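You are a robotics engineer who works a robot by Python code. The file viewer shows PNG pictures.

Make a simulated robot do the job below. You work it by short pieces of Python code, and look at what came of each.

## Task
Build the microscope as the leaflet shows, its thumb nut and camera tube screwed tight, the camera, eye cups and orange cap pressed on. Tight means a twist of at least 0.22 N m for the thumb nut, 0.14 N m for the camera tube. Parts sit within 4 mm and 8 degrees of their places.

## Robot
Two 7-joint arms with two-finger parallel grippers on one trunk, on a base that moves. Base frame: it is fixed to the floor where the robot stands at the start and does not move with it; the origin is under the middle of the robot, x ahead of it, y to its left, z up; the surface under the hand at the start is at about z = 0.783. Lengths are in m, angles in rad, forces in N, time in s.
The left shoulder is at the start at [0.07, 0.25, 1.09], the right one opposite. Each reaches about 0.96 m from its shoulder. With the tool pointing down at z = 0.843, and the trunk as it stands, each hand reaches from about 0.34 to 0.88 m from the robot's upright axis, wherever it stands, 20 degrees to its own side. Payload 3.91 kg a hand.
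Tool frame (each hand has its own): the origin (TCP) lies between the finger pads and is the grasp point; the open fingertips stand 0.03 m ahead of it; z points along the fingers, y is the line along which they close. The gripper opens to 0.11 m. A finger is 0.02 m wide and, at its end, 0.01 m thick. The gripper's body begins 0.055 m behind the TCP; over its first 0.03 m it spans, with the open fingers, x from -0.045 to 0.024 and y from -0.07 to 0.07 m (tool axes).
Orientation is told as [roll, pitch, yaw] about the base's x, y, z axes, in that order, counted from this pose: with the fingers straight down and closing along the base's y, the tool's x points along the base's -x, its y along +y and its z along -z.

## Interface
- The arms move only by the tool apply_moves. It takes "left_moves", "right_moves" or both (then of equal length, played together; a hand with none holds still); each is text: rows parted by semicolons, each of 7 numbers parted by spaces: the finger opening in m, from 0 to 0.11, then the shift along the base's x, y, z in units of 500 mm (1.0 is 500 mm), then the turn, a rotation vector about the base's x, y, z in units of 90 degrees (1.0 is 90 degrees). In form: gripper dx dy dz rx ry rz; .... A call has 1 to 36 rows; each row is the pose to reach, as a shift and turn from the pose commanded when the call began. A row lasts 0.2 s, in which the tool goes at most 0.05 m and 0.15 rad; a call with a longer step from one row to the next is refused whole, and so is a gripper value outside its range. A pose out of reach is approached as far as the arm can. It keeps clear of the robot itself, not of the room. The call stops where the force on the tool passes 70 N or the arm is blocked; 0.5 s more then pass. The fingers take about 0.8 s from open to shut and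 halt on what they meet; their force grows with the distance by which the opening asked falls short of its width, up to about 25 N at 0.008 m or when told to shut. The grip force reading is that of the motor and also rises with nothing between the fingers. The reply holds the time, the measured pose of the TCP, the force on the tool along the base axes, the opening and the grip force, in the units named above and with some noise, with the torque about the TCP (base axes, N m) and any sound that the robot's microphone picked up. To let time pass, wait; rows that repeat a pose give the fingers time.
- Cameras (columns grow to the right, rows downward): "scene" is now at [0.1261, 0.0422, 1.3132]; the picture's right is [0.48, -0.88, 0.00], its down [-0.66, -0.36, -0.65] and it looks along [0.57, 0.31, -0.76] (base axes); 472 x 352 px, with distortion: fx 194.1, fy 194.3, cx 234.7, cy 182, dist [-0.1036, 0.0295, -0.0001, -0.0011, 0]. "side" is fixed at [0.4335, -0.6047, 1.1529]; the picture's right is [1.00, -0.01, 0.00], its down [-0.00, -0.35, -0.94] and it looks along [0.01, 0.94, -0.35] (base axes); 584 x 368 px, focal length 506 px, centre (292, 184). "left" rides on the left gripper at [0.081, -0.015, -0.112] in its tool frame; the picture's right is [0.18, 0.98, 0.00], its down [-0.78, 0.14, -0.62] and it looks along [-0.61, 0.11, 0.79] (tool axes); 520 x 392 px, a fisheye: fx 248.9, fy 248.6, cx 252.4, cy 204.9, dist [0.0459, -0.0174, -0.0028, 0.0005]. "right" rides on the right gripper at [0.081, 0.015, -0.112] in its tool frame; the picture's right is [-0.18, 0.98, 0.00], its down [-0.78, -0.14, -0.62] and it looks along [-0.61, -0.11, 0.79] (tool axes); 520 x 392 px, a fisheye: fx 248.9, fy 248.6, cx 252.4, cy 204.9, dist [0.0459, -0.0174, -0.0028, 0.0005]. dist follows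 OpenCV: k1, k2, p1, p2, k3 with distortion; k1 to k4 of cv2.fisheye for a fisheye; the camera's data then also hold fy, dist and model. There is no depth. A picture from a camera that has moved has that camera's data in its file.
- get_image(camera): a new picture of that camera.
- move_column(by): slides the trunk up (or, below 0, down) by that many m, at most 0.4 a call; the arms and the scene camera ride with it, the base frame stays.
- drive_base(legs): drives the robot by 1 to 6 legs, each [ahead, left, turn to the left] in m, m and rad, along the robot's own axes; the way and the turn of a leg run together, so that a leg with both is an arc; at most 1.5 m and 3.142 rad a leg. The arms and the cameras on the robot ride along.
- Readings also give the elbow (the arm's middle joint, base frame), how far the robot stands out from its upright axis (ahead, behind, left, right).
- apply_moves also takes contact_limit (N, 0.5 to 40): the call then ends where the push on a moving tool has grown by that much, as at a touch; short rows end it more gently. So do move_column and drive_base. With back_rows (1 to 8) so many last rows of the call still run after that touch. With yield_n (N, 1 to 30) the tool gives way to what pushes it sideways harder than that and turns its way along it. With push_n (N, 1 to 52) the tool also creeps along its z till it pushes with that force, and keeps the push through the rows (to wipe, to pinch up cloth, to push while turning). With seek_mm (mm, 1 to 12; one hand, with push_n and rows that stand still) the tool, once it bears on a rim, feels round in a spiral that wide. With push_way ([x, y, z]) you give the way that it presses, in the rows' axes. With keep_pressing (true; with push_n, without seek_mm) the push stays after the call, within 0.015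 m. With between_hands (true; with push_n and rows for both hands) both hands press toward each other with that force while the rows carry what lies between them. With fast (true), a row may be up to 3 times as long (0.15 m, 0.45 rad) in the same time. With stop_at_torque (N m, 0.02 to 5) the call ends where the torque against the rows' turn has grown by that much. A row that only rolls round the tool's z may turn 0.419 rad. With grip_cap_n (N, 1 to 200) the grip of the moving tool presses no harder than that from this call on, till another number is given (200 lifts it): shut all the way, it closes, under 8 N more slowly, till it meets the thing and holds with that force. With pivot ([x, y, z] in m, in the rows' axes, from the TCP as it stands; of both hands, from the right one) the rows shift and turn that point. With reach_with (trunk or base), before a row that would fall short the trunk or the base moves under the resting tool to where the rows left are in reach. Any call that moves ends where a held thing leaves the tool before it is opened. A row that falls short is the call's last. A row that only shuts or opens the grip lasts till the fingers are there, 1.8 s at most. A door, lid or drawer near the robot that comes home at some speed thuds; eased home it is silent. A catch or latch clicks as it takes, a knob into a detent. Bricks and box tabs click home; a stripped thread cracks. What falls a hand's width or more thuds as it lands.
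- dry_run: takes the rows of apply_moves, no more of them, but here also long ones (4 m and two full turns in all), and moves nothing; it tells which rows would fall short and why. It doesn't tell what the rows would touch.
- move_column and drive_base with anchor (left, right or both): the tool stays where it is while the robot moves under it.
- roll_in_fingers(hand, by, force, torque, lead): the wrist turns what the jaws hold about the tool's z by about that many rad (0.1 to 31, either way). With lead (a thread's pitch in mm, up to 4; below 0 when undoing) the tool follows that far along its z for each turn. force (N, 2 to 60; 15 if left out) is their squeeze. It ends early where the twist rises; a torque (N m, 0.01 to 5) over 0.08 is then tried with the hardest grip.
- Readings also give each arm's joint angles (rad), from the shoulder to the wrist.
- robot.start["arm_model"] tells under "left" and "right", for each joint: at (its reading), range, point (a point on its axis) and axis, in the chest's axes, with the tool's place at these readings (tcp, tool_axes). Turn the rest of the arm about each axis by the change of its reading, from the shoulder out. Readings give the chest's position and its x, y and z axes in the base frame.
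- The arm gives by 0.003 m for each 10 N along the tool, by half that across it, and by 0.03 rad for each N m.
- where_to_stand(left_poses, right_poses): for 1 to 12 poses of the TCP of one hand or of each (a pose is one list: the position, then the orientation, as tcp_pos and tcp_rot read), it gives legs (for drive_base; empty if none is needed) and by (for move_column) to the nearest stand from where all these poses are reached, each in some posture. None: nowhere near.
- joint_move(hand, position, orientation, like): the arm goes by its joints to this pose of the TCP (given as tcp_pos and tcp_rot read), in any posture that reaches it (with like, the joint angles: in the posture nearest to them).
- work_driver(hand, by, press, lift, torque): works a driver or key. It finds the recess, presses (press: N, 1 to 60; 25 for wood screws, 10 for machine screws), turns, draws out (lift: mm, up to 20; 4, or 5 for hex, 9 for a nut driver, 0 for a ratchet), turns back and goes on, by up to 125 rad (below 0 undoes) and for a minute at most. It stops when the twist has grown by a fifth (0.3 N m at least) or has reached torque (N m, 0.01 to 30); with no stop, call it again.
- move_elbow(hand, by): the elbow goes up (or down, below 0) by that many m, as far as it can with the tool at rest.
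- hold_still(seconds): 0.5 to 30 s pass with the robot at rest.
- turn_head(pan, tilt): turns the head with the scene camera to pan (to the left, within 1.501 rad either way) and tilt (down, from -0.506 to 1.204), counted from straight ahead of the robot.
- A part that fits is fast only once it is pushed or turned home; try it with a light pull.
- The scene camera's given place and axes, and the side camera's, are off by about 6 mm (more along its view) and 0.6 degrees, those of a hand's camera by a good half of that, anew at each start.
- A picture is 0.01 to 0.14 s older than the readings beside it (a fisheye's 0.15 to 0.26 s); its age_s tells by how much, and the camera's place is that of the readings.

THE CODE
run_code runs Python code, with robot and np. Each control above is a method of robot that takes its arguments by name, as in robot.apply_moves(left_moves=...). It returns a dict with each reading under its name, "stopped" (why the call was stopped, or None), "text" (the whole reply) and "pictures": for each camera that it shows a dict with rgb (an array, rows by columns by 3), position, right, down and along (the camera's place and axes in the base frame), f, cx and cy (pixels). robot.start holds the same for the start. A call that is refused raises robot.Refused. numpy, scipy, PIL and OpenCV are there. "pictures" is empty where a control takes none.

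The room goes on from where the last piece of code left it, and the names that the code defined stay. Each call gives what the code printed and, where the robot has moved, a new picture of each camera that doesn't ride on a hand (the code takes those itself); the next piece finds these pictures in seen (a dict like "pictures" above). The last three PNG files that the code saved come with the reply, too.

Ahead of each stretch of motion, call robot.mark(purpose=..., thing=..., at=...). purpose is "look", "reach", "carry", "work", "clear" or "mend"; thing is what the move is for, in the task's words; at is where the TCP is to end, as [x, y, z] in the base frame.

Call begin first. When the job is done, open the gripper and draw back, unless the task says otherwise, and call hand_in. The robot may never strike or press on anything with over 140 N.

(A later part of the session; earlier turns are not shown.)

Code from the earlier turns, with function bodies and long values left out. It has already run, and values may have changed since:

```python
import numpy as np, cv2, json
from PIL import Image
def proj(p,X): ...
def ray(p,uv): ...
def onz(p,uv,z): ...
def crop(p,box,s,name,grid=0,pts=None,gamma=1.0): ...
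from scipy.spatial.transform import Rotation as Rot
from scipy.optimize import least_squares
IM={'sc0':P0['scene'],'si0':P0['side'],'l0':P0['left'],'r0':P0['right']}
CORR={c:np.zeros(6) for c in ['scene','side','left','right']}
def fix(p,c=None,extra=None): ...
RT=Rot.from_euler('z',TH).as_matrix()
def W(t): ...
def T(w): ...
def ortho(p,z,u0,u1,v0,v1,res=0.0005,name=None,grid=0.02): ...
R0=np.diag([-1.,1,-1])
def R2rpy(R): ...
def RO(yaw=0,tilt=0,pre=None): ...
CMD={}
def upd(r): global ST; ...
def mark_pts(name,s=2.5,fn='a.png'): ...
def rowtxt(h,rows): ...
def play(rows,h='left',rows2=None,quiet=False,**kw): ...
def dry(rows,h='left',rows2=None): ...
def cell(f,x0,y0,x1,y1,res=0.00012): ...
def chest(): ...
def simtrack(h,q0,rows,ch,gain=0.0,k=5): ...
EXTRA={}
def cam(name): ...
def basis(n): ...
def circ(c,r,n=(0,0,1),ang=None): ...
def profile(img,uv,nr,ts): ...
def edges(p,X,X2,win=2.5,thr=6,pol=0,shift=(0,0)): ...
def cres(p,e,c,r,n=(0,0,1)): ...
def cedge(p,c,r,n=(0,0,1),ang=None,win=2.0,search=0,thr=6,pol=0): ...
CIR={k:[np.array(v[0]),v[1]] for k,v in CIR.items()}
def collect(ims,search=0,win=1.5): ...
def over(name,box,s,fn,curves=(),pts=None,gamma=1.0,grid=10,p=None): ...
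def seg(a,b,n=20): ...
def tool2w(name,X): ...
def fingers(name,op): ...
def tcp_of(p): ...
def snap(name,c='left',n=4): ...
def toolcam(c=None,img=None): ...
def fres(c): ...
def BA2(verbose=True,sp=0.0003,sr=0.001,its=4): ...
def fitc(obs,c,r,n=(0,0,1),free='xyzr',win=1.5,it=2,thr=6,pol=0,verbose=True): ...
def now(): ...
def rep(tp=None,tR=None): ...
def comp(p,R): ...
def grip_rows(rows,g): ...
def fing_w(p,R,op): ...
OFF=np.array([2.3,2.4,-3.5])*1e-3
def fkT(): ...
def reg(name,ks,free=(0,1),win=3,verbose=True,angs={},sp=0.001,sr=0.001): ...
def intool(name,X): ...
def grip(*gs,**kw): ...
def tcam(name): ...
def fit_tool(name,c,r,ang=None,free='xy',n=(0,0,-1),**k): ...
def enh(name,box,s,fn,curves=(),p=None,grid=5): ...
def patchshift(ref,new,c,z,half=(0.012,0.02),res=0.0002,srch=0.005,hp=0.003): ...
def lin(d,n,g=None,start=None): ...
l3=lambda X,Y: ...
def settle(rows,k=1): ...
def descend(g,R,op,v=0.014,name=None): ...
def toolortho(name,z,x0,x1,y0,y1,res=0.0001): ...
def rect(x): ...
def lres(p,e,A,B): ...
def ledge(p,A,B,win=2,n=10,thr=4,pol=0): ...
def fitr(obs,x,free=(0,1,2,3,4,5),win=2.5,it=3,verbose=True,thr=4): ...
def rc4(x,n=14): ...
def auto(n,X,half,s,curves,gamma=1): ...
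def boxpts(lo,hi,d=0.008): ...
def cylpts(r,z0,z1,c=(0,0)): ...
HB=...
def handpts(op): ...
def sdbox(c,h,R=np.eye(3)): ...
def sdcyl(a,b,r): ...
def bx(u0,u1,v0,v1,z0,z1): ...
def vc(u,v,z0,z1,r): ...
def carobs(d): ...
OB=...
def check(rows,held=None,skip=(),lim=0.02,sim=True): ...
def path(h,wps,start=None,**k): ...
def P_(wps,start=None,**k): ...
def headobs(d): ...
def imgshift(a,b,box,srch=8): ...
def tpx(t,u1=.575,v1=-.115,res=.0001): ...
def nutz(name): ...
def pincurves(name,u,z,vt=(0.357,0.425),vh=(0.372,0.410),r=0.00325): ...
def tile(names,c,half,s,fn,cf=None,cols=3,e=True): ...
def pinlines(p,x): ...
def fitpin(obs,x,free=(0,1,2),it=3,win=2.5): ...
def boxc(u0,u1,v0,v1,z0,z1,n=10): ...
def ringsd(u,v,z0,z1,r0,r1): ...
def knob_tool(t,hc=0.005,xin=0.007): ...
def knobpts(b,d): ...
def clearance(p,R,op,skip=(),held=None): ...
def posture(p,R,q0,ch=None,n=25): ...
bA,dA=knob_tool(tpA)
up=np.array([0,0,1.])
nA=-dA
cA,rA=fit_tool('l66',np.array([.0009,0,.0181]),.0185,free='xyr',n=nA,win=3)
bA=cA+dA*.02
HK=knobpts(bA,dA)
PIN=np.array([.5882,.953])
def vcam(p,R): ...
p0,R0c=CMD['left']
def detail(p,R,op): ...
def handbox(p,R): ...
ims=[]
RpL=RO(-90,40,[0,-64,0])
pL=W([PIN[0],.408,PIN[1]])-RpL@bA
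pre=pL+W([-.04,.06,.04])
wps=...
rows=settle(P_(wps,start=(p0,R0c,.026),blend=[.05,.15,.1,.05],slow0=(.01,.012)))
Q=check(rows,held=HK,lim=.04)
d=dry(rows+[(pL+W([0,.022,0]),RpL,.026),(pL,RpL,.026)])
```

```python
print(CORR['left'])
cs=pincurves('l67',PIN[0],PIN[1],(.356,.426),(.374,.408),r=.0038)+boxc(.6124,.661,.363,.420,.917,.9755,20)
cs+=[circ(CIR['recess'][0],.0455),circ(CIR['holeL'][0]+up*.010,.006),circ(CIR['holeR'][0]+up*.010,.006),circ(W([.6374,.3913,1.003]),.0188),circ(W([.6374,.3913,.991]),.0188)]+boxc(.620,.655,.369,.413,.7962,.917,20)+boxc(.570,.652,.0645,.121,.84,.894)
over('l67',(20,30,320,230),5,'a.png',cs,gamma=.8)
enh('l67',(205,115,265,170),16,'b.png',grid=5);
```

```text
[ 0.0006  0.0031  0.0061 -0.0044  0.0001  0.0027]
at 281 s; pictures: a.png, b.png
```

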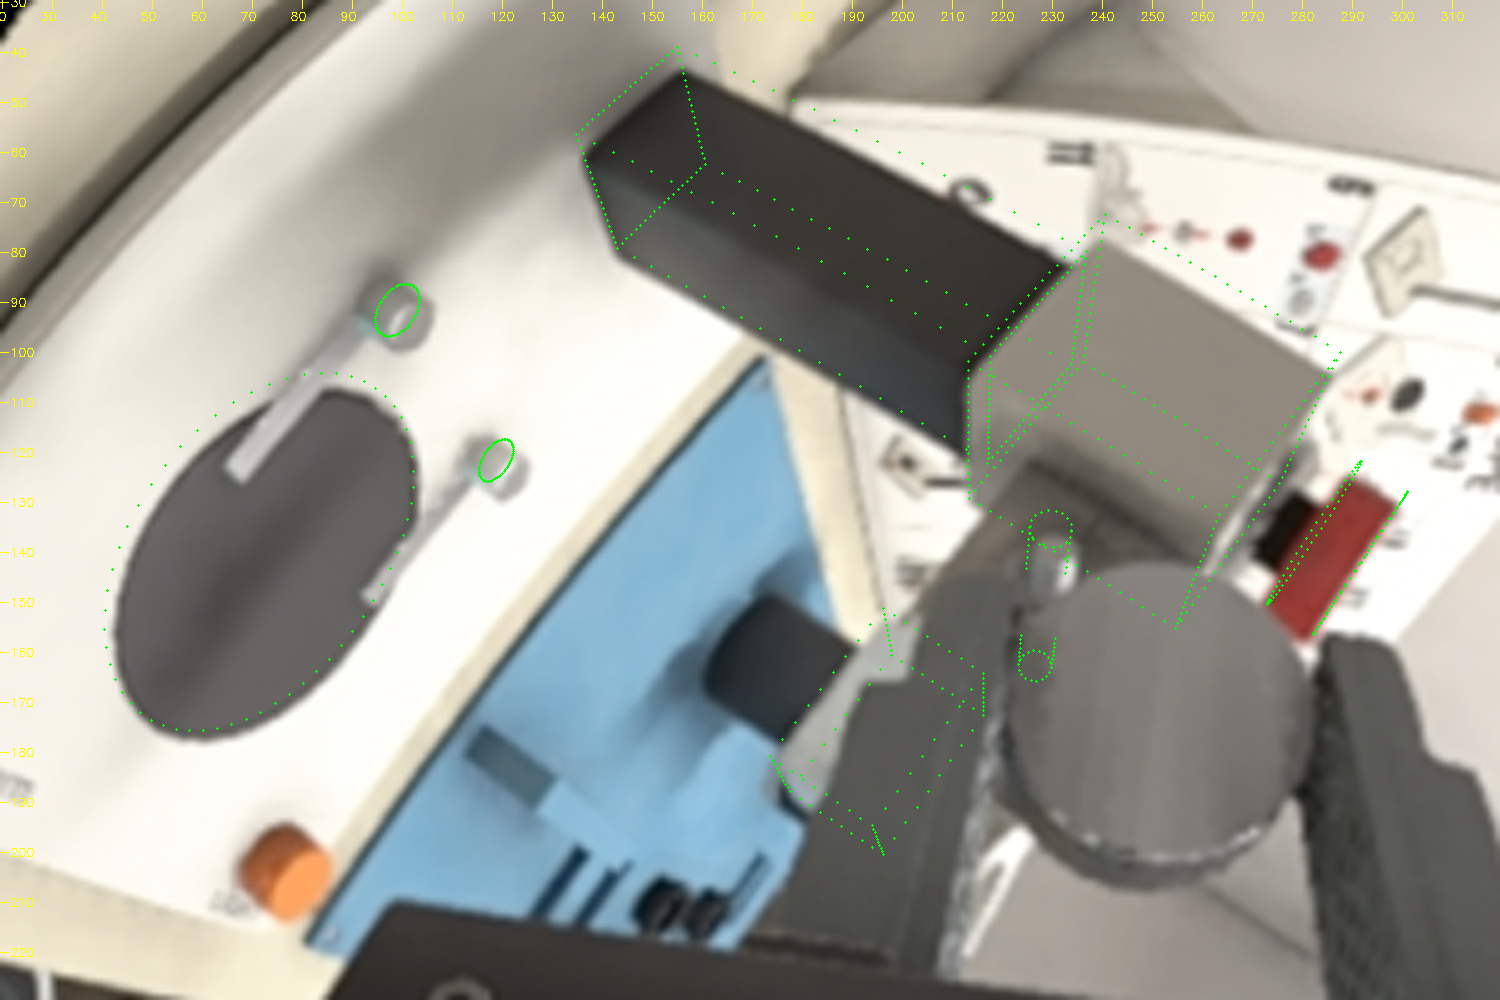

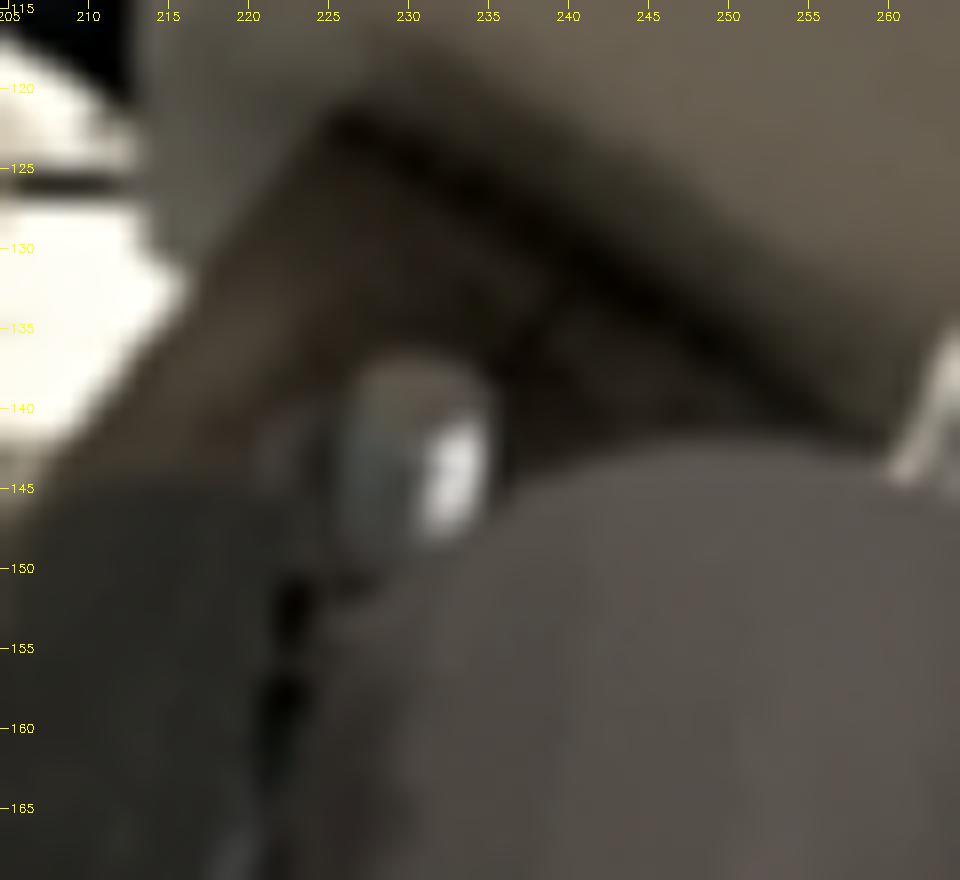

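```python
def fitpose(name,circs=(),lines=(),pts=(),x0=None,sr=0.004,st=0.005,it=3,win=3,verbose=True):
    """fit EXTRA (shift, turn) of a picture from model circles (c,r,n,ang), lines (A,B), points (X,uv)"""
    x=np.zeros(6) if x0 is None else np.array(x0,float)
    mk=lambda x:fix(IM[name],None,x)
    for i in range(it):
        p=mk(x); w=win if i==0 else 1.5
        EC=[(cedge(p,c,r,n,ang,w,thr=5),c,r,n) for c,r,n,ang in circs]; EL=[(ledge(p,A,B,w),A,B) for A,B in lines]
        def f(d):
            y=x+d*.001; p=mk(y); o=[y[:3]/st,y[3:]/sr]
            o+=[cres(p,e,c,r,n)*(12/len(e))**.5/.4 for e,c,r,n in EC if len(e)]+[lres(p,e,A,B)*(2/len(e))**.5/.5 for e,A,B in EL if len(e)]+[(proj(p,X)[0]-uv)/.6 for X,uv in pts]
            return np.concatenate(o)
        s=least_squares(f,np.zeros(6),loss='soft_l1'); x=x+s.x*.001
    p=mk(x)
    if verbose:
        print(name,'shift mm',np.round(T(x[:3])*1000,1),'turn deg',np.round(np.degrees(T(x[3:])),2),'circ',[round(float(np.median(np.abs(cres(p,e,c,r,n)))),2) for e,c,r,n in EC if len(e)],'lines',[round(float(np.mean(lres(p,e,A,B))),1) for e,A,B in EL if len(e)],'pts',[np.round(proj(p,X)[0]-uv,1).tolist() for X,uv in pts])
    return x
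for n in['l63','l52','l58','l60']:
    try: fitc([(n,None)],CIR['recess'][0],.0452,free='xyr',win=2.5)
    except Exception as e: print(n,e)
print(T(CIR['recess'][0]))
# collar corners from l63
c63=cam('l63')
for uv,z in(((247.3,104.5),.9755),((303.3,145.3),.9755),((248,85.3),.917),((291.5,115.5),.917)): print(uv,T(onz(c63,uv,z)))
enh('l63',(215,65,315,165),9,'a.png',grid=5)
enh('l67',(200,65,305,165),9,'b.png',grid=5);
```

```text
fit [0.5038 0.3912 0.7962] r 0.0442 n [31] med 0.09
fit [0.5024 0.3915 0.7962] r 0.0454 n [13] med 0.08
fit [0.5025 0.3913 0.7962] r 0.0451 n [17] med 0.14
fit [0.5023 0.3922 0.7962] r 0.0453 n [17] med 0.14
[0.5018 0.3906 0.7962]
(247.3, 104.5) [0.6151 0.4178 0.9755]
(303.3, 145.3) [0.6616 0.4171 0.9755]
(248, 85.3) [0.6143 0.4181 0.917 ]
(291.5, 115.5) [0.6603 0.4187 0.917 ]
at 281 s; pictures: a.png, b.png
```

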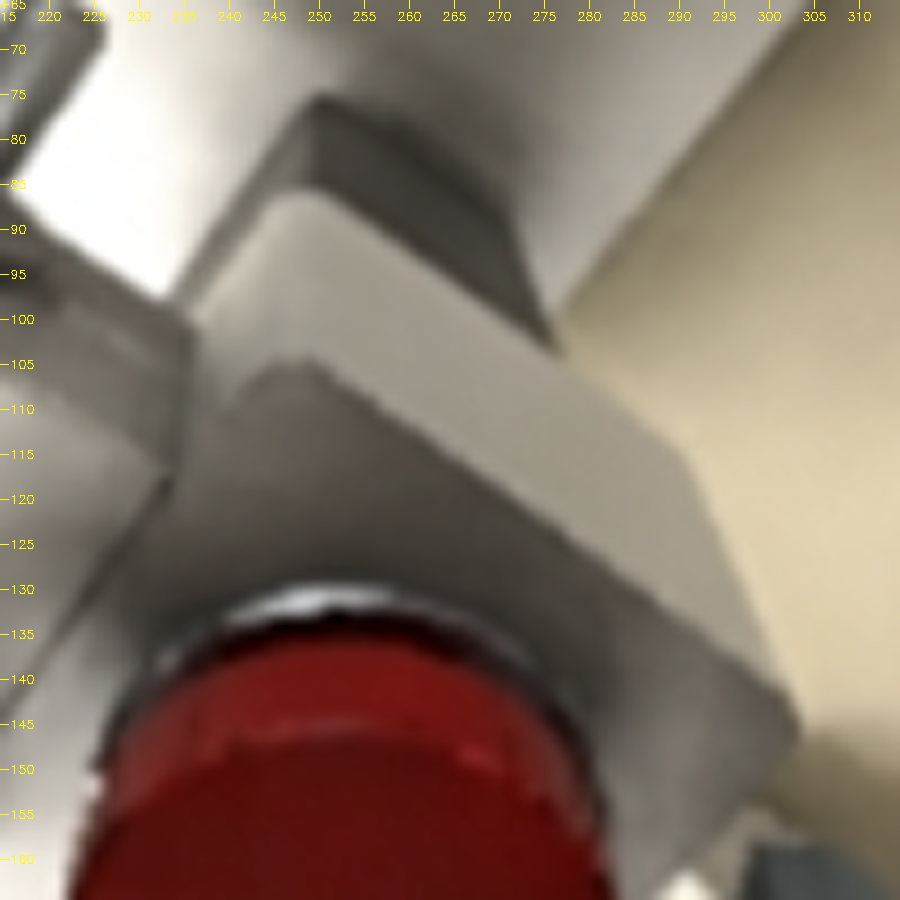

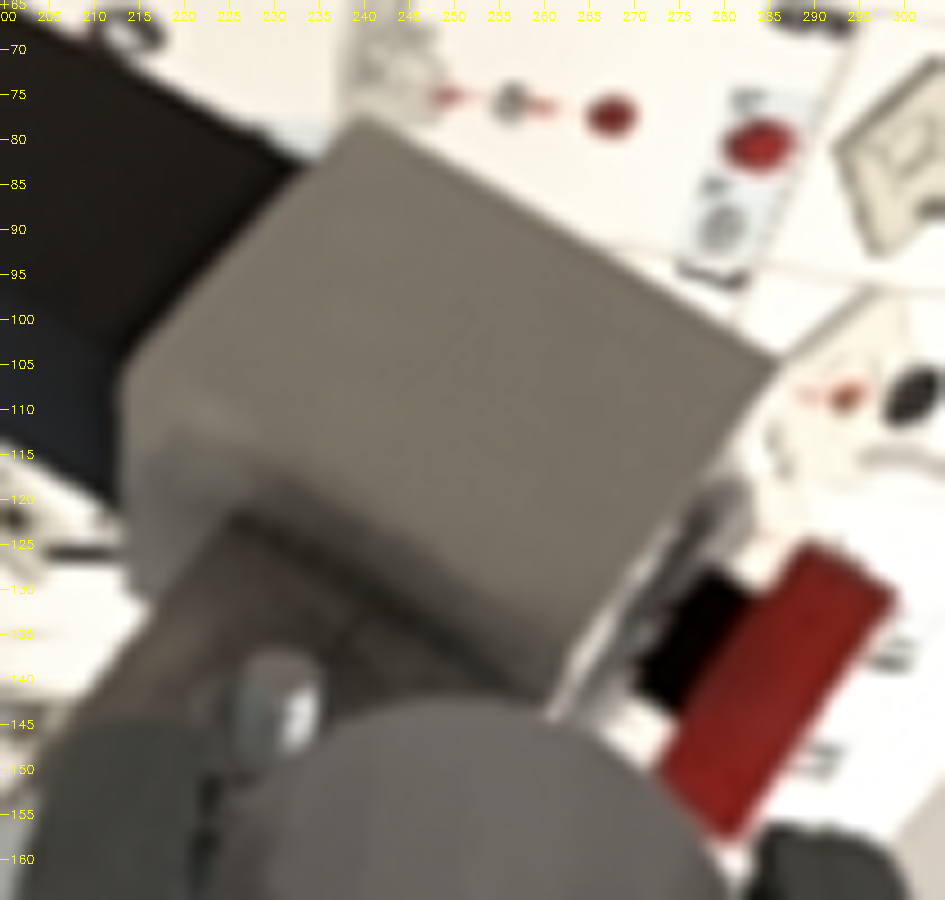

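```python
cn,rn=fitc([('l63',np.arange(0,360,8))],W([.6374,.3913,1.003]),.0188,free='xyz',win=3)
PLc=W([.5026,.3914,.7962])
x=fitpose('l67',circs=[(PLc,.045,(0,0,1),None)],pts=[(W([PIN[0],.426,PIN[1]]),(230.8,140.2)),(W([.6374,.3913,cn[2]]),(289.9,144.4))],lines=[(W([.618,.418,.917]),W([.658,.418,.917])),(W([.618,.418,.9755]),W([.658,.418,.9755]))],win=4)
x2=fitpose('l67',circs=[(PLc,.045,(0,0,1),None)],pts=[(W([.6374,.3913,cn[2]]),(289.9,144.4))],lines=[(W([.618,.418,.917]),W([.658,.418,.917])),(W([.618,.418,.9755]),W([.658,.418,.9755]))],win=4)
for xx in(np.zeros(6),x,x2):
    p=fix(IM['l67'],None,xx); d=T(ray(p,(230.8,140.2))[0]); o=T(np.array(p['position']))
    print([np.round(o+d*(v-o[1])/d[1],4) for v in(.426,.424)])
print(fkT()+OFF, T(IM['l67']['tcp'][0]))
```

```text
fit [0.6386 0.3901 0.9989] r 0.0188 n [44] med 0.23
l67 shift mm [ 3.1  1.5 -2. ] turn deg [ 0.21 -0.02 -0.25] circ [0.1] lines [-1.4, 0.4] pts [[-0.1, -0.9], [-0.4, -1.2]]
l67 shift mm [ 2.4  0.9 -1.4] turn deg [ 0.38 -0.14 -0.2 ] circ [0.13] lines [-1.1, 0.5] pts [[-0.2, -1.8]]
[array([0.5847, 0.426 , 0.9566]), array([0.5856, 0.424 , 0.9561])]
[array([0.5875, 0.426 , 0.9536]), array([0.5883, 0.424 , 0.9531])]
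[array([0.5869, 0.426 , 0.9539]), array([0.5877, 0.424 , 0.9535])]
[0.5344 0.5023 0.9995] [0.5338 0.5014 0.9994]
at 281 s; pictures: none, as the robot has not moved
```

```python
EXTRA['l67']=x
pL=W([.5854,.4065,.956])-RpL@bA
a=pL+W([0,.023,0])
rows=settle(P_([(a+W([-.004,.016,.004]),RpL,.026),(a,RpL,.026)],blend=.02,v=.025))
check(rows,held=HK,lim=.012)
play(rows); rep(); snap('l68',n=8)
x68=fitpose('l68',circs=[(PLc,.045,(0,0,1),None)],lines=[(W([.618,.418,.917]),W([.658,.418,.917])),(W([.618,.418,.9755]),W([.658,.418,.9755]))],x0=x,win=4)
Image.fromarray(cv2.resize(IM['l68']['rgb'],None,fx=2,fy=2,interpolation=cv2.INTER_CUBIC)).save('b.png')
p=fix(IM['l68'],None,x)
cs=pincurves('l68',PIN[0],PIN[1],(.356,.426),(.374,.408),r=.0038)+boxc(.6124,.661,.365,.418,.917,.9755,20)+[circ(PLc,.045),circ(W([.6374,.3913,cn[2]]),.0188)]
over('l68',(60,50,360,250),5,'a.png',cs,p=p,gamma=.8);
```

```text
7 rows; near: {'held-pins': (11.3, 5)}
  q end [ 2.47  2.23 -2.34  1.39  2.28 -0.98 -2.69] min margin [0.5  0.33 0.22 1.11 0.53 0.96 0.29]
t=282.3 stop: None | T [0.5716 0.4623 0.9609] rot [  69.27  -16.5  -126.95] F [0.7 0.7 0.1] M [ 0.04  0.   -0.04] open 0.0368 grip 20.5
   q [2.477, 2.246, -2.325, 1.4, 2.257, -0.99, -2.676] elbow [0.0819 0.4865 1.0599]
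    left joints allow a turn about the tool's z of: [0.349, -5.934]
   err mm [-0.1  1.9 -1.9] deg [0.03 0.27 0.01]
now T [0.5722 0.4623 0.9605] rot [  69.44  -16.61 -126.92] | vs cmd mm [ 0.4  1.8 -2.3] deg [-0.16  0.2   0.08]
l68 shift mm [1.4 0.6 0.3] turn deg [ 0.53 -0.33 -0.33] circ [0.19] lines [-0.6, 0.5] pts []
at 282 s; pictures: scene, side, b.png, a.png
```

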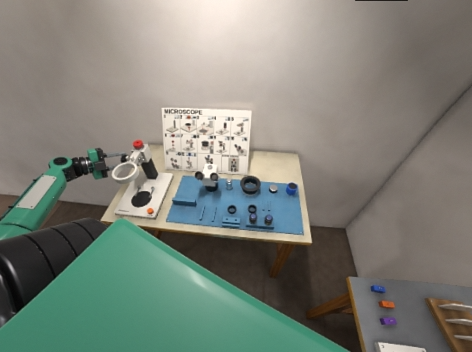

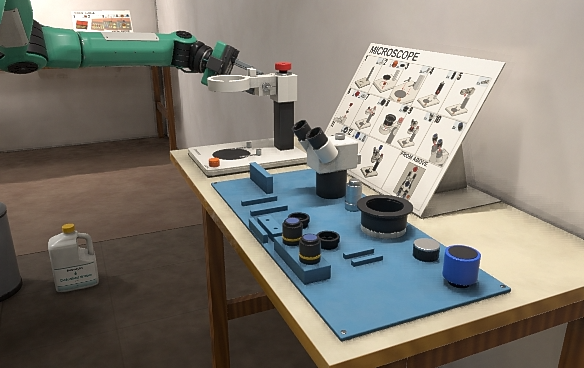

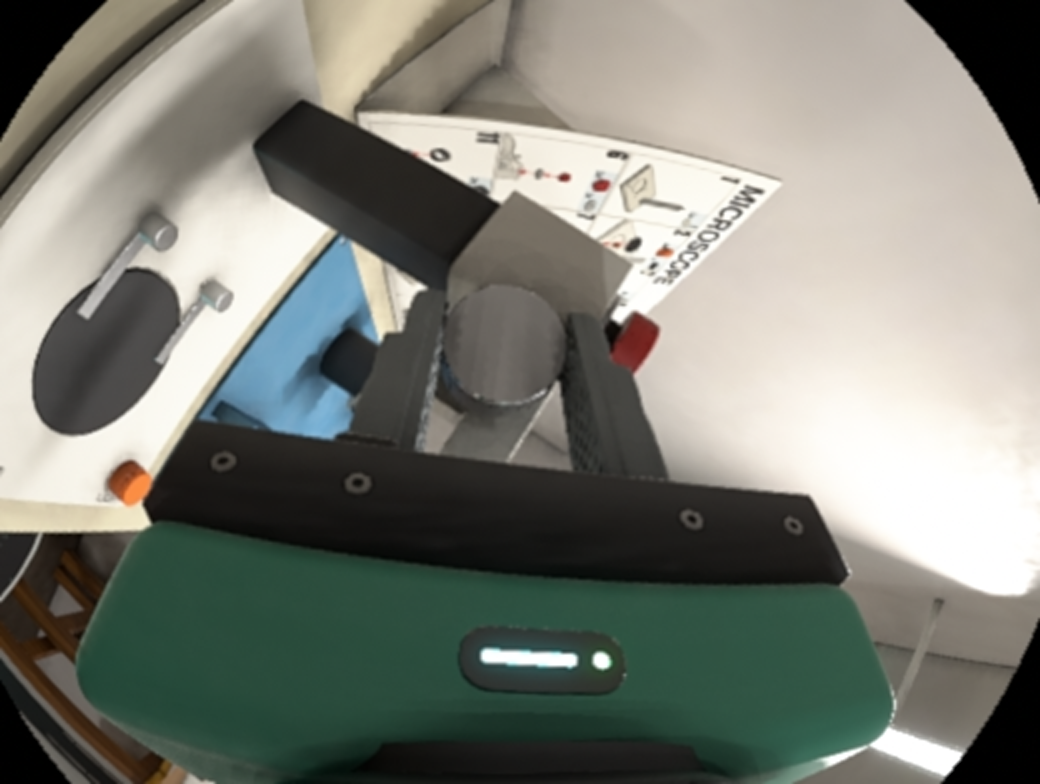

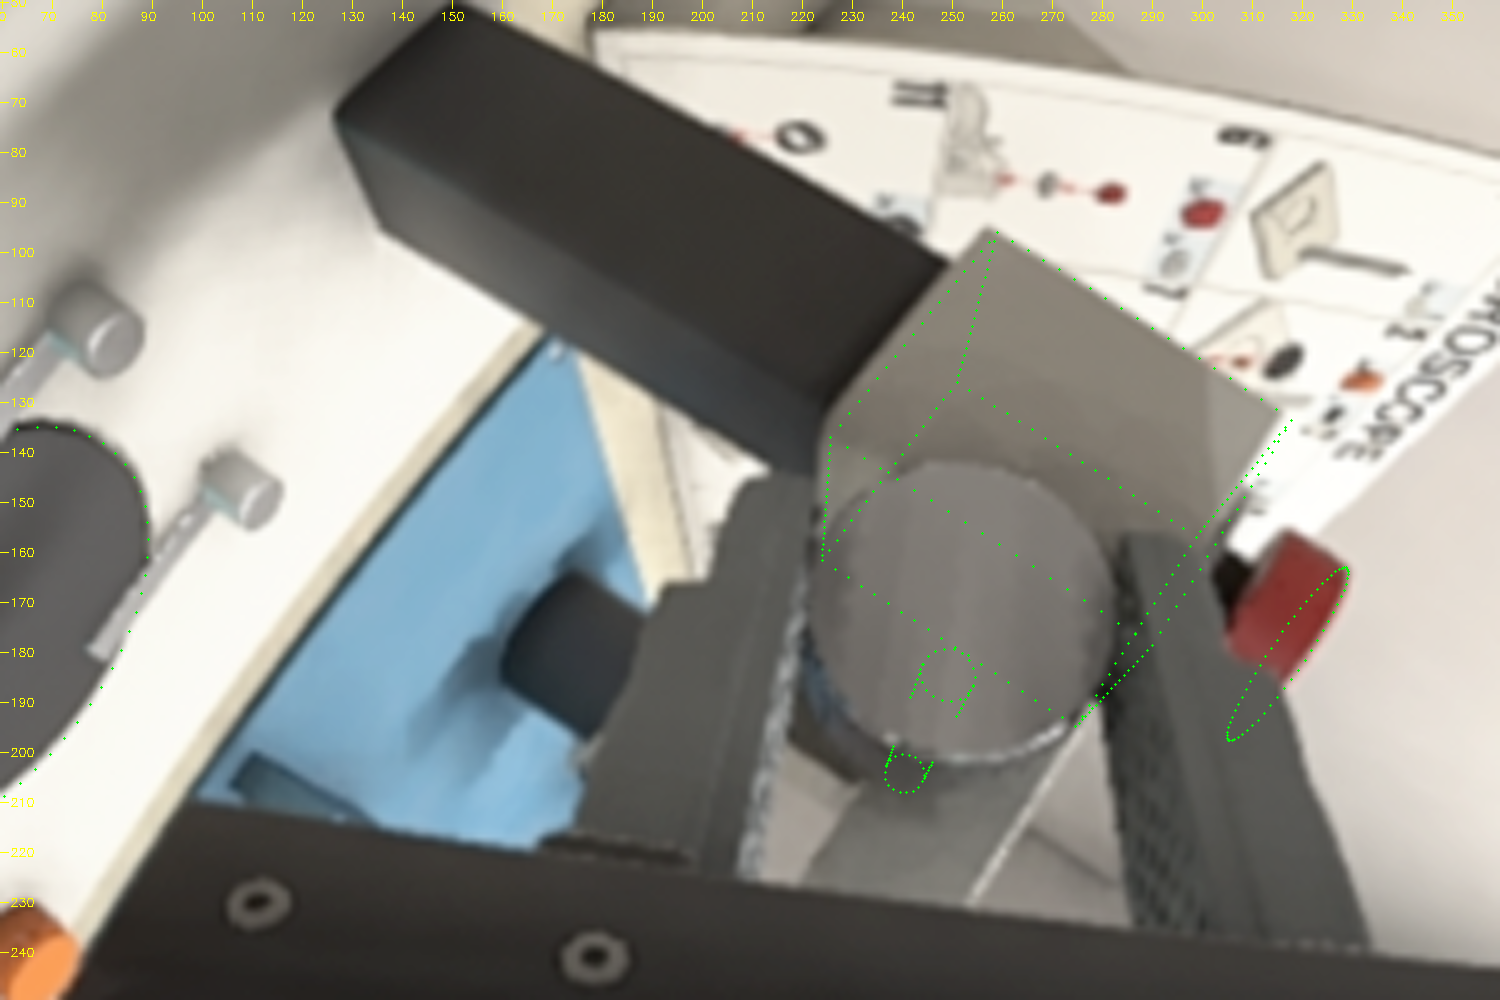

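```python
def linefit(p,A,B,dirv,win=3):
    off=0
    for w in(win,1.3):
        e=ledge(p,A+dirv*off,B+dirv*off,w,n=14)
        s=least_squares(lambda d:lres(p,e,A+dirv*d[0]*.001,B+dirv*d[0]*.001),[off*1000],loss='cauchy',f_scale=.3); off=s.x[0]*.001
    return round(off*1000,2),len(e)
for n in('l67','l68'):
    p=fix(IM[n],None,x)
    print(n,'bottom',linefit(p,W([.625,.418,.917]),W([.658,.418,.917]),up),'top',linefit(p,W([.645,.418,.9755]),W([.660,.418,.9755]),up),'rear',linefit(p,W([.661,.416,.92]),W([.661,.416,.972]),W([1,0,0])),'beamtop',linefit(p,W([.565,.406,.9755]),W([.585,.406,.9755]),up))
    print('   sleeve rear',linefit(p,W([.655,.412,.86]),W([.655,.412,.91]),W([1,0,0])),'front',linefit(p,W([.62,.37,.82]),W([.62,.37,.89]),W([1,0,0])))
c,rr=fit_tool('l68',cA,rA,np.arange(0,360,6),free='xy',n=nA,win=2)
print('knob underside (reported)',T(tool2w('l68',bA)[0]),'axis',T(IM['l68']['tcp'][1]@dA))
```

```text
l67 bottom (np.float64(-1.57), 14) top (np.float64(-0.63), 14) rear (np.float64(0.08), 14) beamtop (np.float64(0.0), 0)
   sleeve rear (np.float64(-1.48), 14) front (np.float64(-0.66), 14)
l68 bottom (np.float64(-2.64), 14) top (np.float64(-1.86), 14) rear (np.float64(1.66), 14) beamtop (np.float64(-0.79), 14)
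   sleeve rear (np.float64(0.13), 14) front (np.float64(0.45), 14)
tool [ 1.65 -0.02 19.  ] r 18.37
knob underside (reported) [0.5859 0.4313 0.9537] axis [ 0.0014 -1.      0.0027]
at 282 s; pictures: none, as the robot has not moved
```

```python
a0=CMD['left'][0]+W([.0003,0,.0010])
rows=[(a0+W([0,-d,0]),RpL,.026) for d in(.002,.005,.008,.011,.014,.017,.02,.023,.026)]
robot.mark(purpose="work",thing="left focus knob",at=[float(x) for x in rows[-1][0]])
r=play(rows,contact_limit=6); pn,Rn=rep(); print('underside',T(pn+Rn@bA))
snap('l69',n=6); fit_tool('l69',cA,rA,np.arange(0,360,6),free='xy',n=nA,win=2)
over('l69',(160,70,360,250),5,'a.png',[tool2w('l69',circ(cA,rA,nA))],gamma=.8);
```

```text
t=283.7 stop: stopped in row 5 (left hand): the force on the tool changed by as much as was asked; the commanded pose now lies on the row's line, as far along as the tool got | T [0.5734 0.4538 0.9623] rot [  69.5   -16.62 -127.06] F [ 0.5 -1.   0.7] M [0.02 0.04 0.01] open 0.0368 grip 21.0
   q [2.477, 2.248, -2.328, 1.417, 2.251, -0.977, -2.663] elbow [0.0819 0.4865 1.0599]
    left joints allow a turn about the tool's z of: [0.349, -5.934] / stopped in row 5 (left hand): the force on the tool changed by as much as was asked; the commanded pose now lies on the row's line, as far along as the tool got
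   err mm [ 1.3 19.3 -1.5] deg [-0.19  0.16 -0.04]
now T [0.5736 0.4555 0.9633] rot [  69.42  -16.61 -127.06] | vs cmd mm [0.2 1.7 1. ] deg [ 0.05  0.05 -0.02]
underside [0.5872 0.4245 0.9565]
tool [ 1.62 -0.08 18.96] r 18.37
at 284 s; pictures: scene, side, a.png
```

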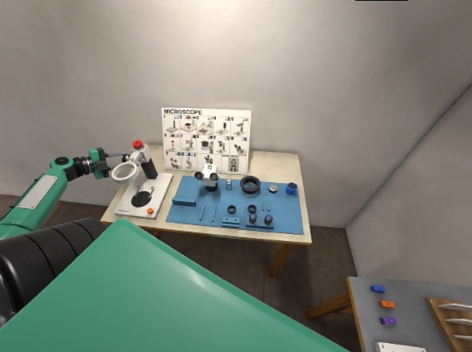

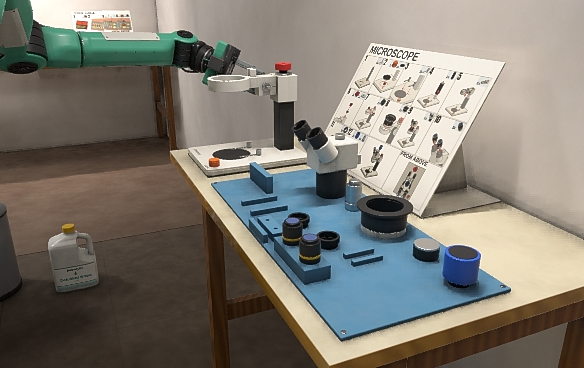

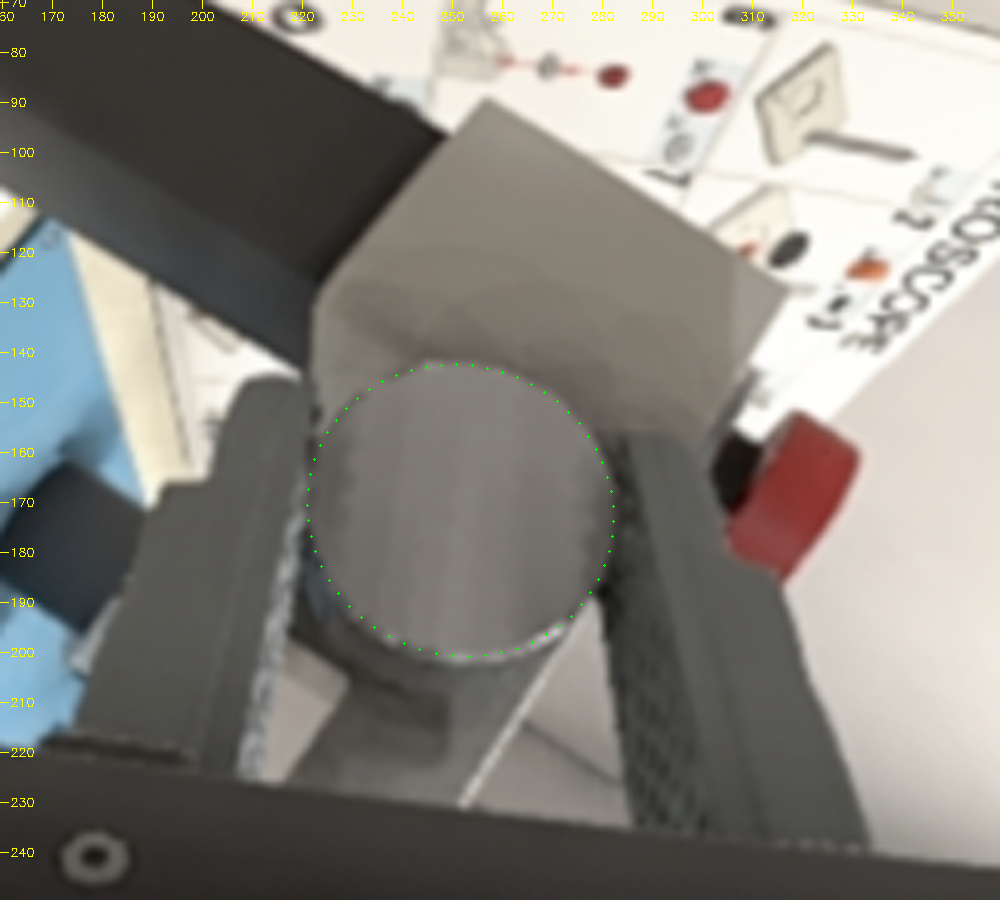

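```python
def knoboff(n,ref=(-1.1,0.08),pin=(.5875,.9536)):
    p=fix(IM[n],None,x)
    b=linefit(p,W([.625,.418,.917]),W([.658,.418,.917]),up)[0]; t=linefit(p,W([.645,.418,.9755]),W([.660,.418,.9755]),up)[0]; re=linefit(p,W([.661,.416,.92]),W([.661,.416,.972]),W([1,0,0]))[0]
    pinx=np.array([pin[0]+(re-ref[1])*.001,pin[1]+((b+t)/2-ref[0])*.001])
    c,_=fit_tool(n,cA,rA,np.arange(0,360,6),free='xy',n=nA,win=2)
    K=tool2w(n,c+dA*.02)[0]; o=np.array(fix(IM[n])['position']); K=T(o+x[:3]+Rot.from_rotvec(x[3:]).apply(K-o))
    print(n,b,t,re,'pin',pinx,'knob',K,'pin-knob mm',np.round((pinx-K[[0,2]])*1000,2))
knoboff('l68'); knoboff('l69')
```

```text
tool [ 1.65 -0.02 19.  ] r 18.37
l68 -2.64 -1.86 1.66 pin [0.5891 0.9525] knob [0.5886 0.4327 0.9511] pin-knob mm [0.47 1.31]
tool [ 1.62 -0.08 18.96] r 18.37
l69 -1.39 -0.27 3.02 pin [0.5904 0.9539] knob [0.5898 0.4258 0.9538] pin-knob mm [0.59 0.02]
at 284 s; pictures: none, as the robot has not moved
```

```python
p,R=CMD['left']
r=play([(p,R,.026)]*3,push_n=10,seek_mm=3,push_way=[float(k) for k in W([0,-1,0])]); pn,Rn=rep(); print('underside',T(pn+Rn@bA))
snap('l70',n=6); knoboff('l70')
over('l70',(160,70,360,250),5,'a.png',[tool2w('l70',circ(cA,rA,nA))],gamma=.8);
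```

```text
t=291.5 stop: stopped in row 3 (left hand): it sank and bears again, or is held from two sides; the commanded pose is now the measured one | T [0.5739 0.4399 0.963 ] rot [  70.19  -15.58 -126.95] F [-2.9  3.  -3. ] M [0.05 0.04 0.03] open 0.0368 grip 20.8
   q [2.485, 2.271, -2.337, 1.466, 2.224, -0.941, -2.655] elbow [0.0793 0.4822 1.0511]
    left_mean force: [-2.54, 5.78, -0.14] / right_mean force: [-0.01, 0.03, -0.05] / left joints allow a turn about the tool's z of: [0.349, -5.934] / the left tool went since the first touch: [0.0003, -0.0006, 0.0002] / stopped in row 3 (left hand): it sank and bears again, or is held from two sides; the commanded pose is now the measured one
   err mm [  0.6 -13.8   0.7] deg [ 0.43 -1.15  0.31]
now T [0.5733 0.4408 0.963 ] rot [  70.23  -15.65 -127.09] | vs cmd mm [-0.6  0.9 -0. ] deg [-0.08  0.   -0.13]
underside [0.5872 0.4099 0.9563]
tool [ 1.68 -0.03 19.02] r 18.37
l70 -1.88 -0.5 3.37 pin [0.5908 0.9535] knob [0.59   0.4113 0.9537] pin-knob mm [ 0.82 -0.17]
at 292 s; pictures: scene, side, a.png
```

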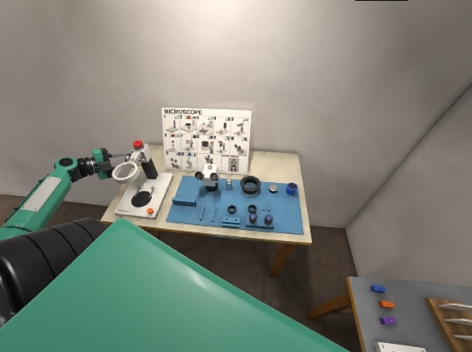

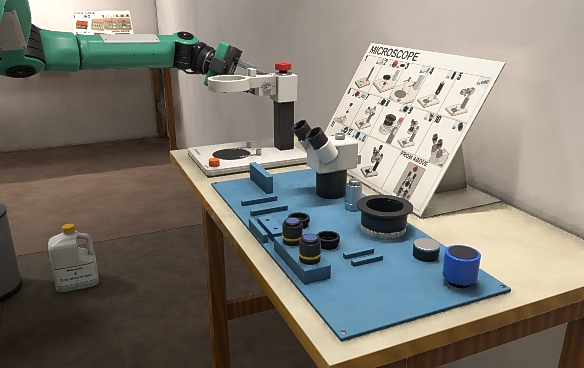

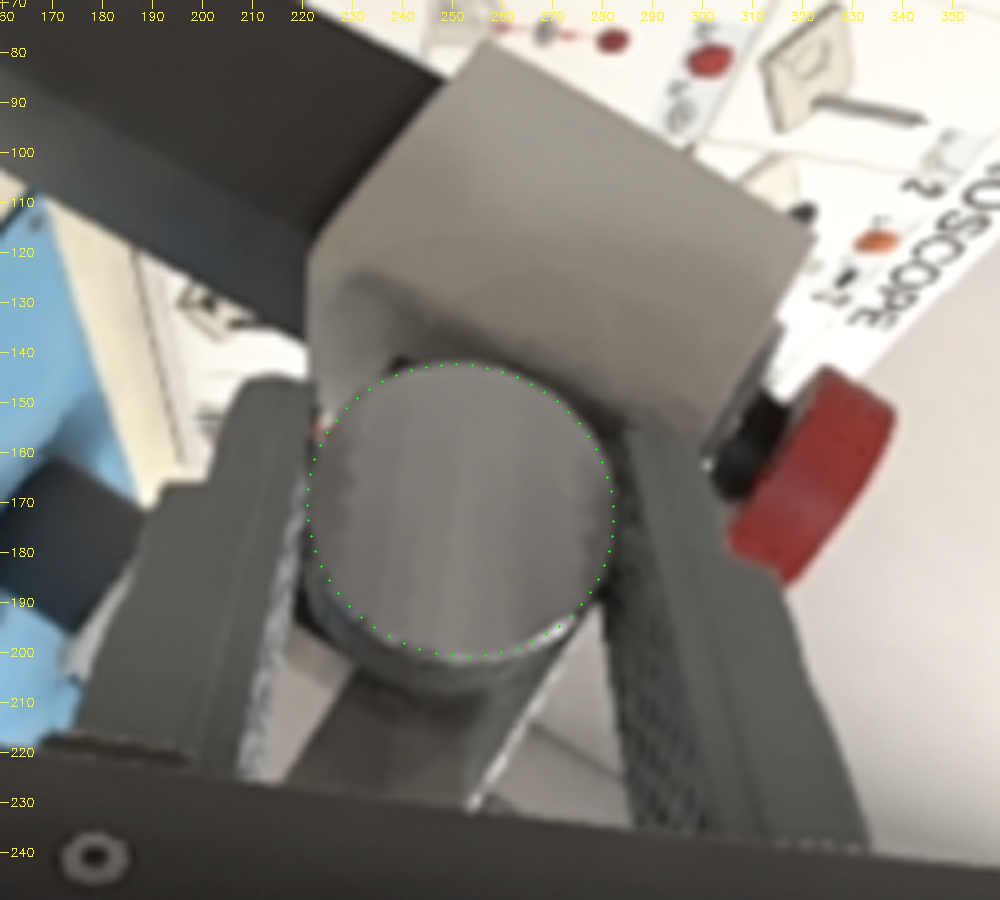

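```python
ims=[ortho(cam(n),.953,.57,.61,.345,.385,.0001,None,.005) for n in('l60','l52','l46')]
ims2=[ortho(cam(n),.953,.57,.61,.395,.435,.0001,None,.005) for n in('l63','l52','l46')]
Image.fromarray(np.vstack([np.hstack(ims),np.hstack(ims2)])).save('a.png')
snap('si70','side',n=8); enh('si70',(200,35,305,115),10,'b.png');
```

```text
Traceback (most recent call last):
  File "code123", line 3, in <module>
    Image.fromarray(np.vstack([np.hstack(ims),np.hstack(ims2)])).save('a.png')
                    ~~~~~~~~~^^^^^^^^^^^^^^^^^^^^^^^^^^^^^^^^^^
ValueError: all the input array dimensions except for the concatenation axis must match exactly, but along dimension 1, the array at index 0 has size 1200 and the array at index 1 has size 1197
at 292 s; pictures: none, as the robot has not moved
```

```python
Image.fromarray(np.vstack([np.hstack([i[:395,:395] for i in ims]),np.hstack([i[:395,:395] for i in ims2])])).save('a.png')
snap('si70','side',n=8); enh('si70',(200,35,305,115),10,'b.png');
```

```text
at 292 s; pictures: a.png, b.png
```

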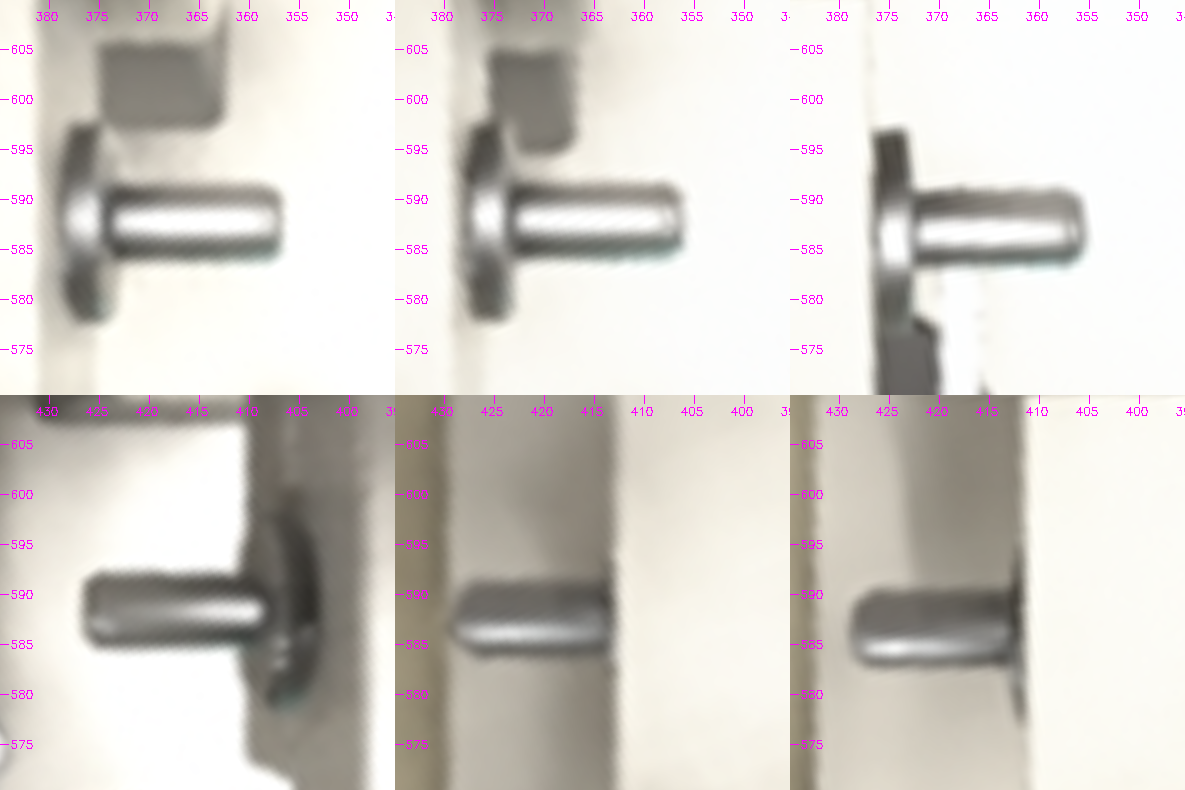

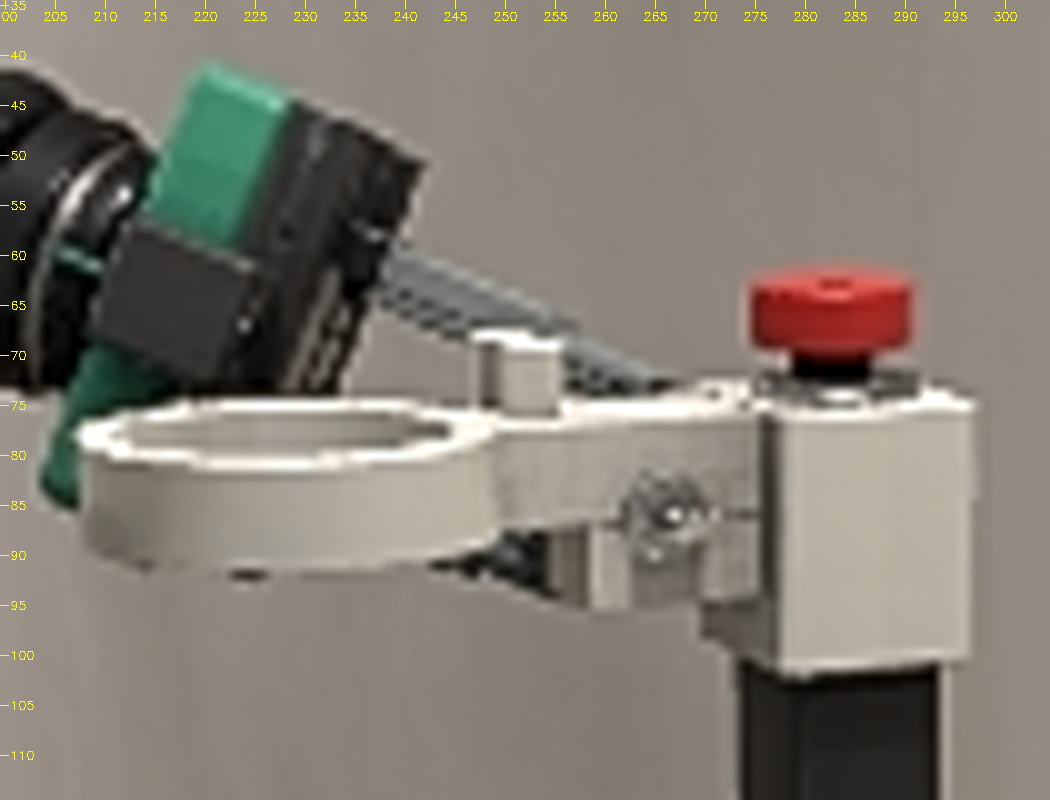

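```python
p,R=CMD['left']
r=play([(p,R,.026)]*6,push_n=17,push_way=[float(k) for k in W([0,-1,0])]); pn,Rn=rep(); print('underside',T(pn+Rn@bA))
snap('l71',n=6); knoboff('l71'); print(imgshift('l70','l71',(235,80,325,135)))
```

```text
t=292.9 stop: None | T [0.5736 0.4397 0.963 ] rot [  70.36  -15.53 -126.32] F [ 0.3 17.4 -0.1] M [0.08 0.04 0.2 ] open 0.0368 grip 20.5
   q [2.478, 2.276, -2.335, 1.485, 2.217, -0.92, -2.644] elbow [0.0727 0.4811 1.0487]
    left_mean force: [-5.25, 11.89, -0.62] / right_mean force: [-0.17, 0.1, -0.15] / left joints allow a turn about the tool's z of: [0.524, -5.934]
   err mm [-0.3 -0.3  0. ] deg [-0.05 -0.17  0.68]
now T [0.5737 0.4402 0.9636] rot [  70.31  -15.55 -126.47] | vs cmd mm [0.1 0.5 0.6] deg [ 0.01  0.05 -0.16]
underside [0.5879 0.4095 0.9569]
tool [ 1.69  0.01 19.04] r 18.37
l71 -1.18 0.09 0.0 pin [0.5874 0.9542] knob [0.5908 0.4108 0.9543] pin-knob mm [-3.34 -0.15]
(np.float64(-0.75), np.float64(0.75), 0.94)
at 293 s; pictures: scene, side
```

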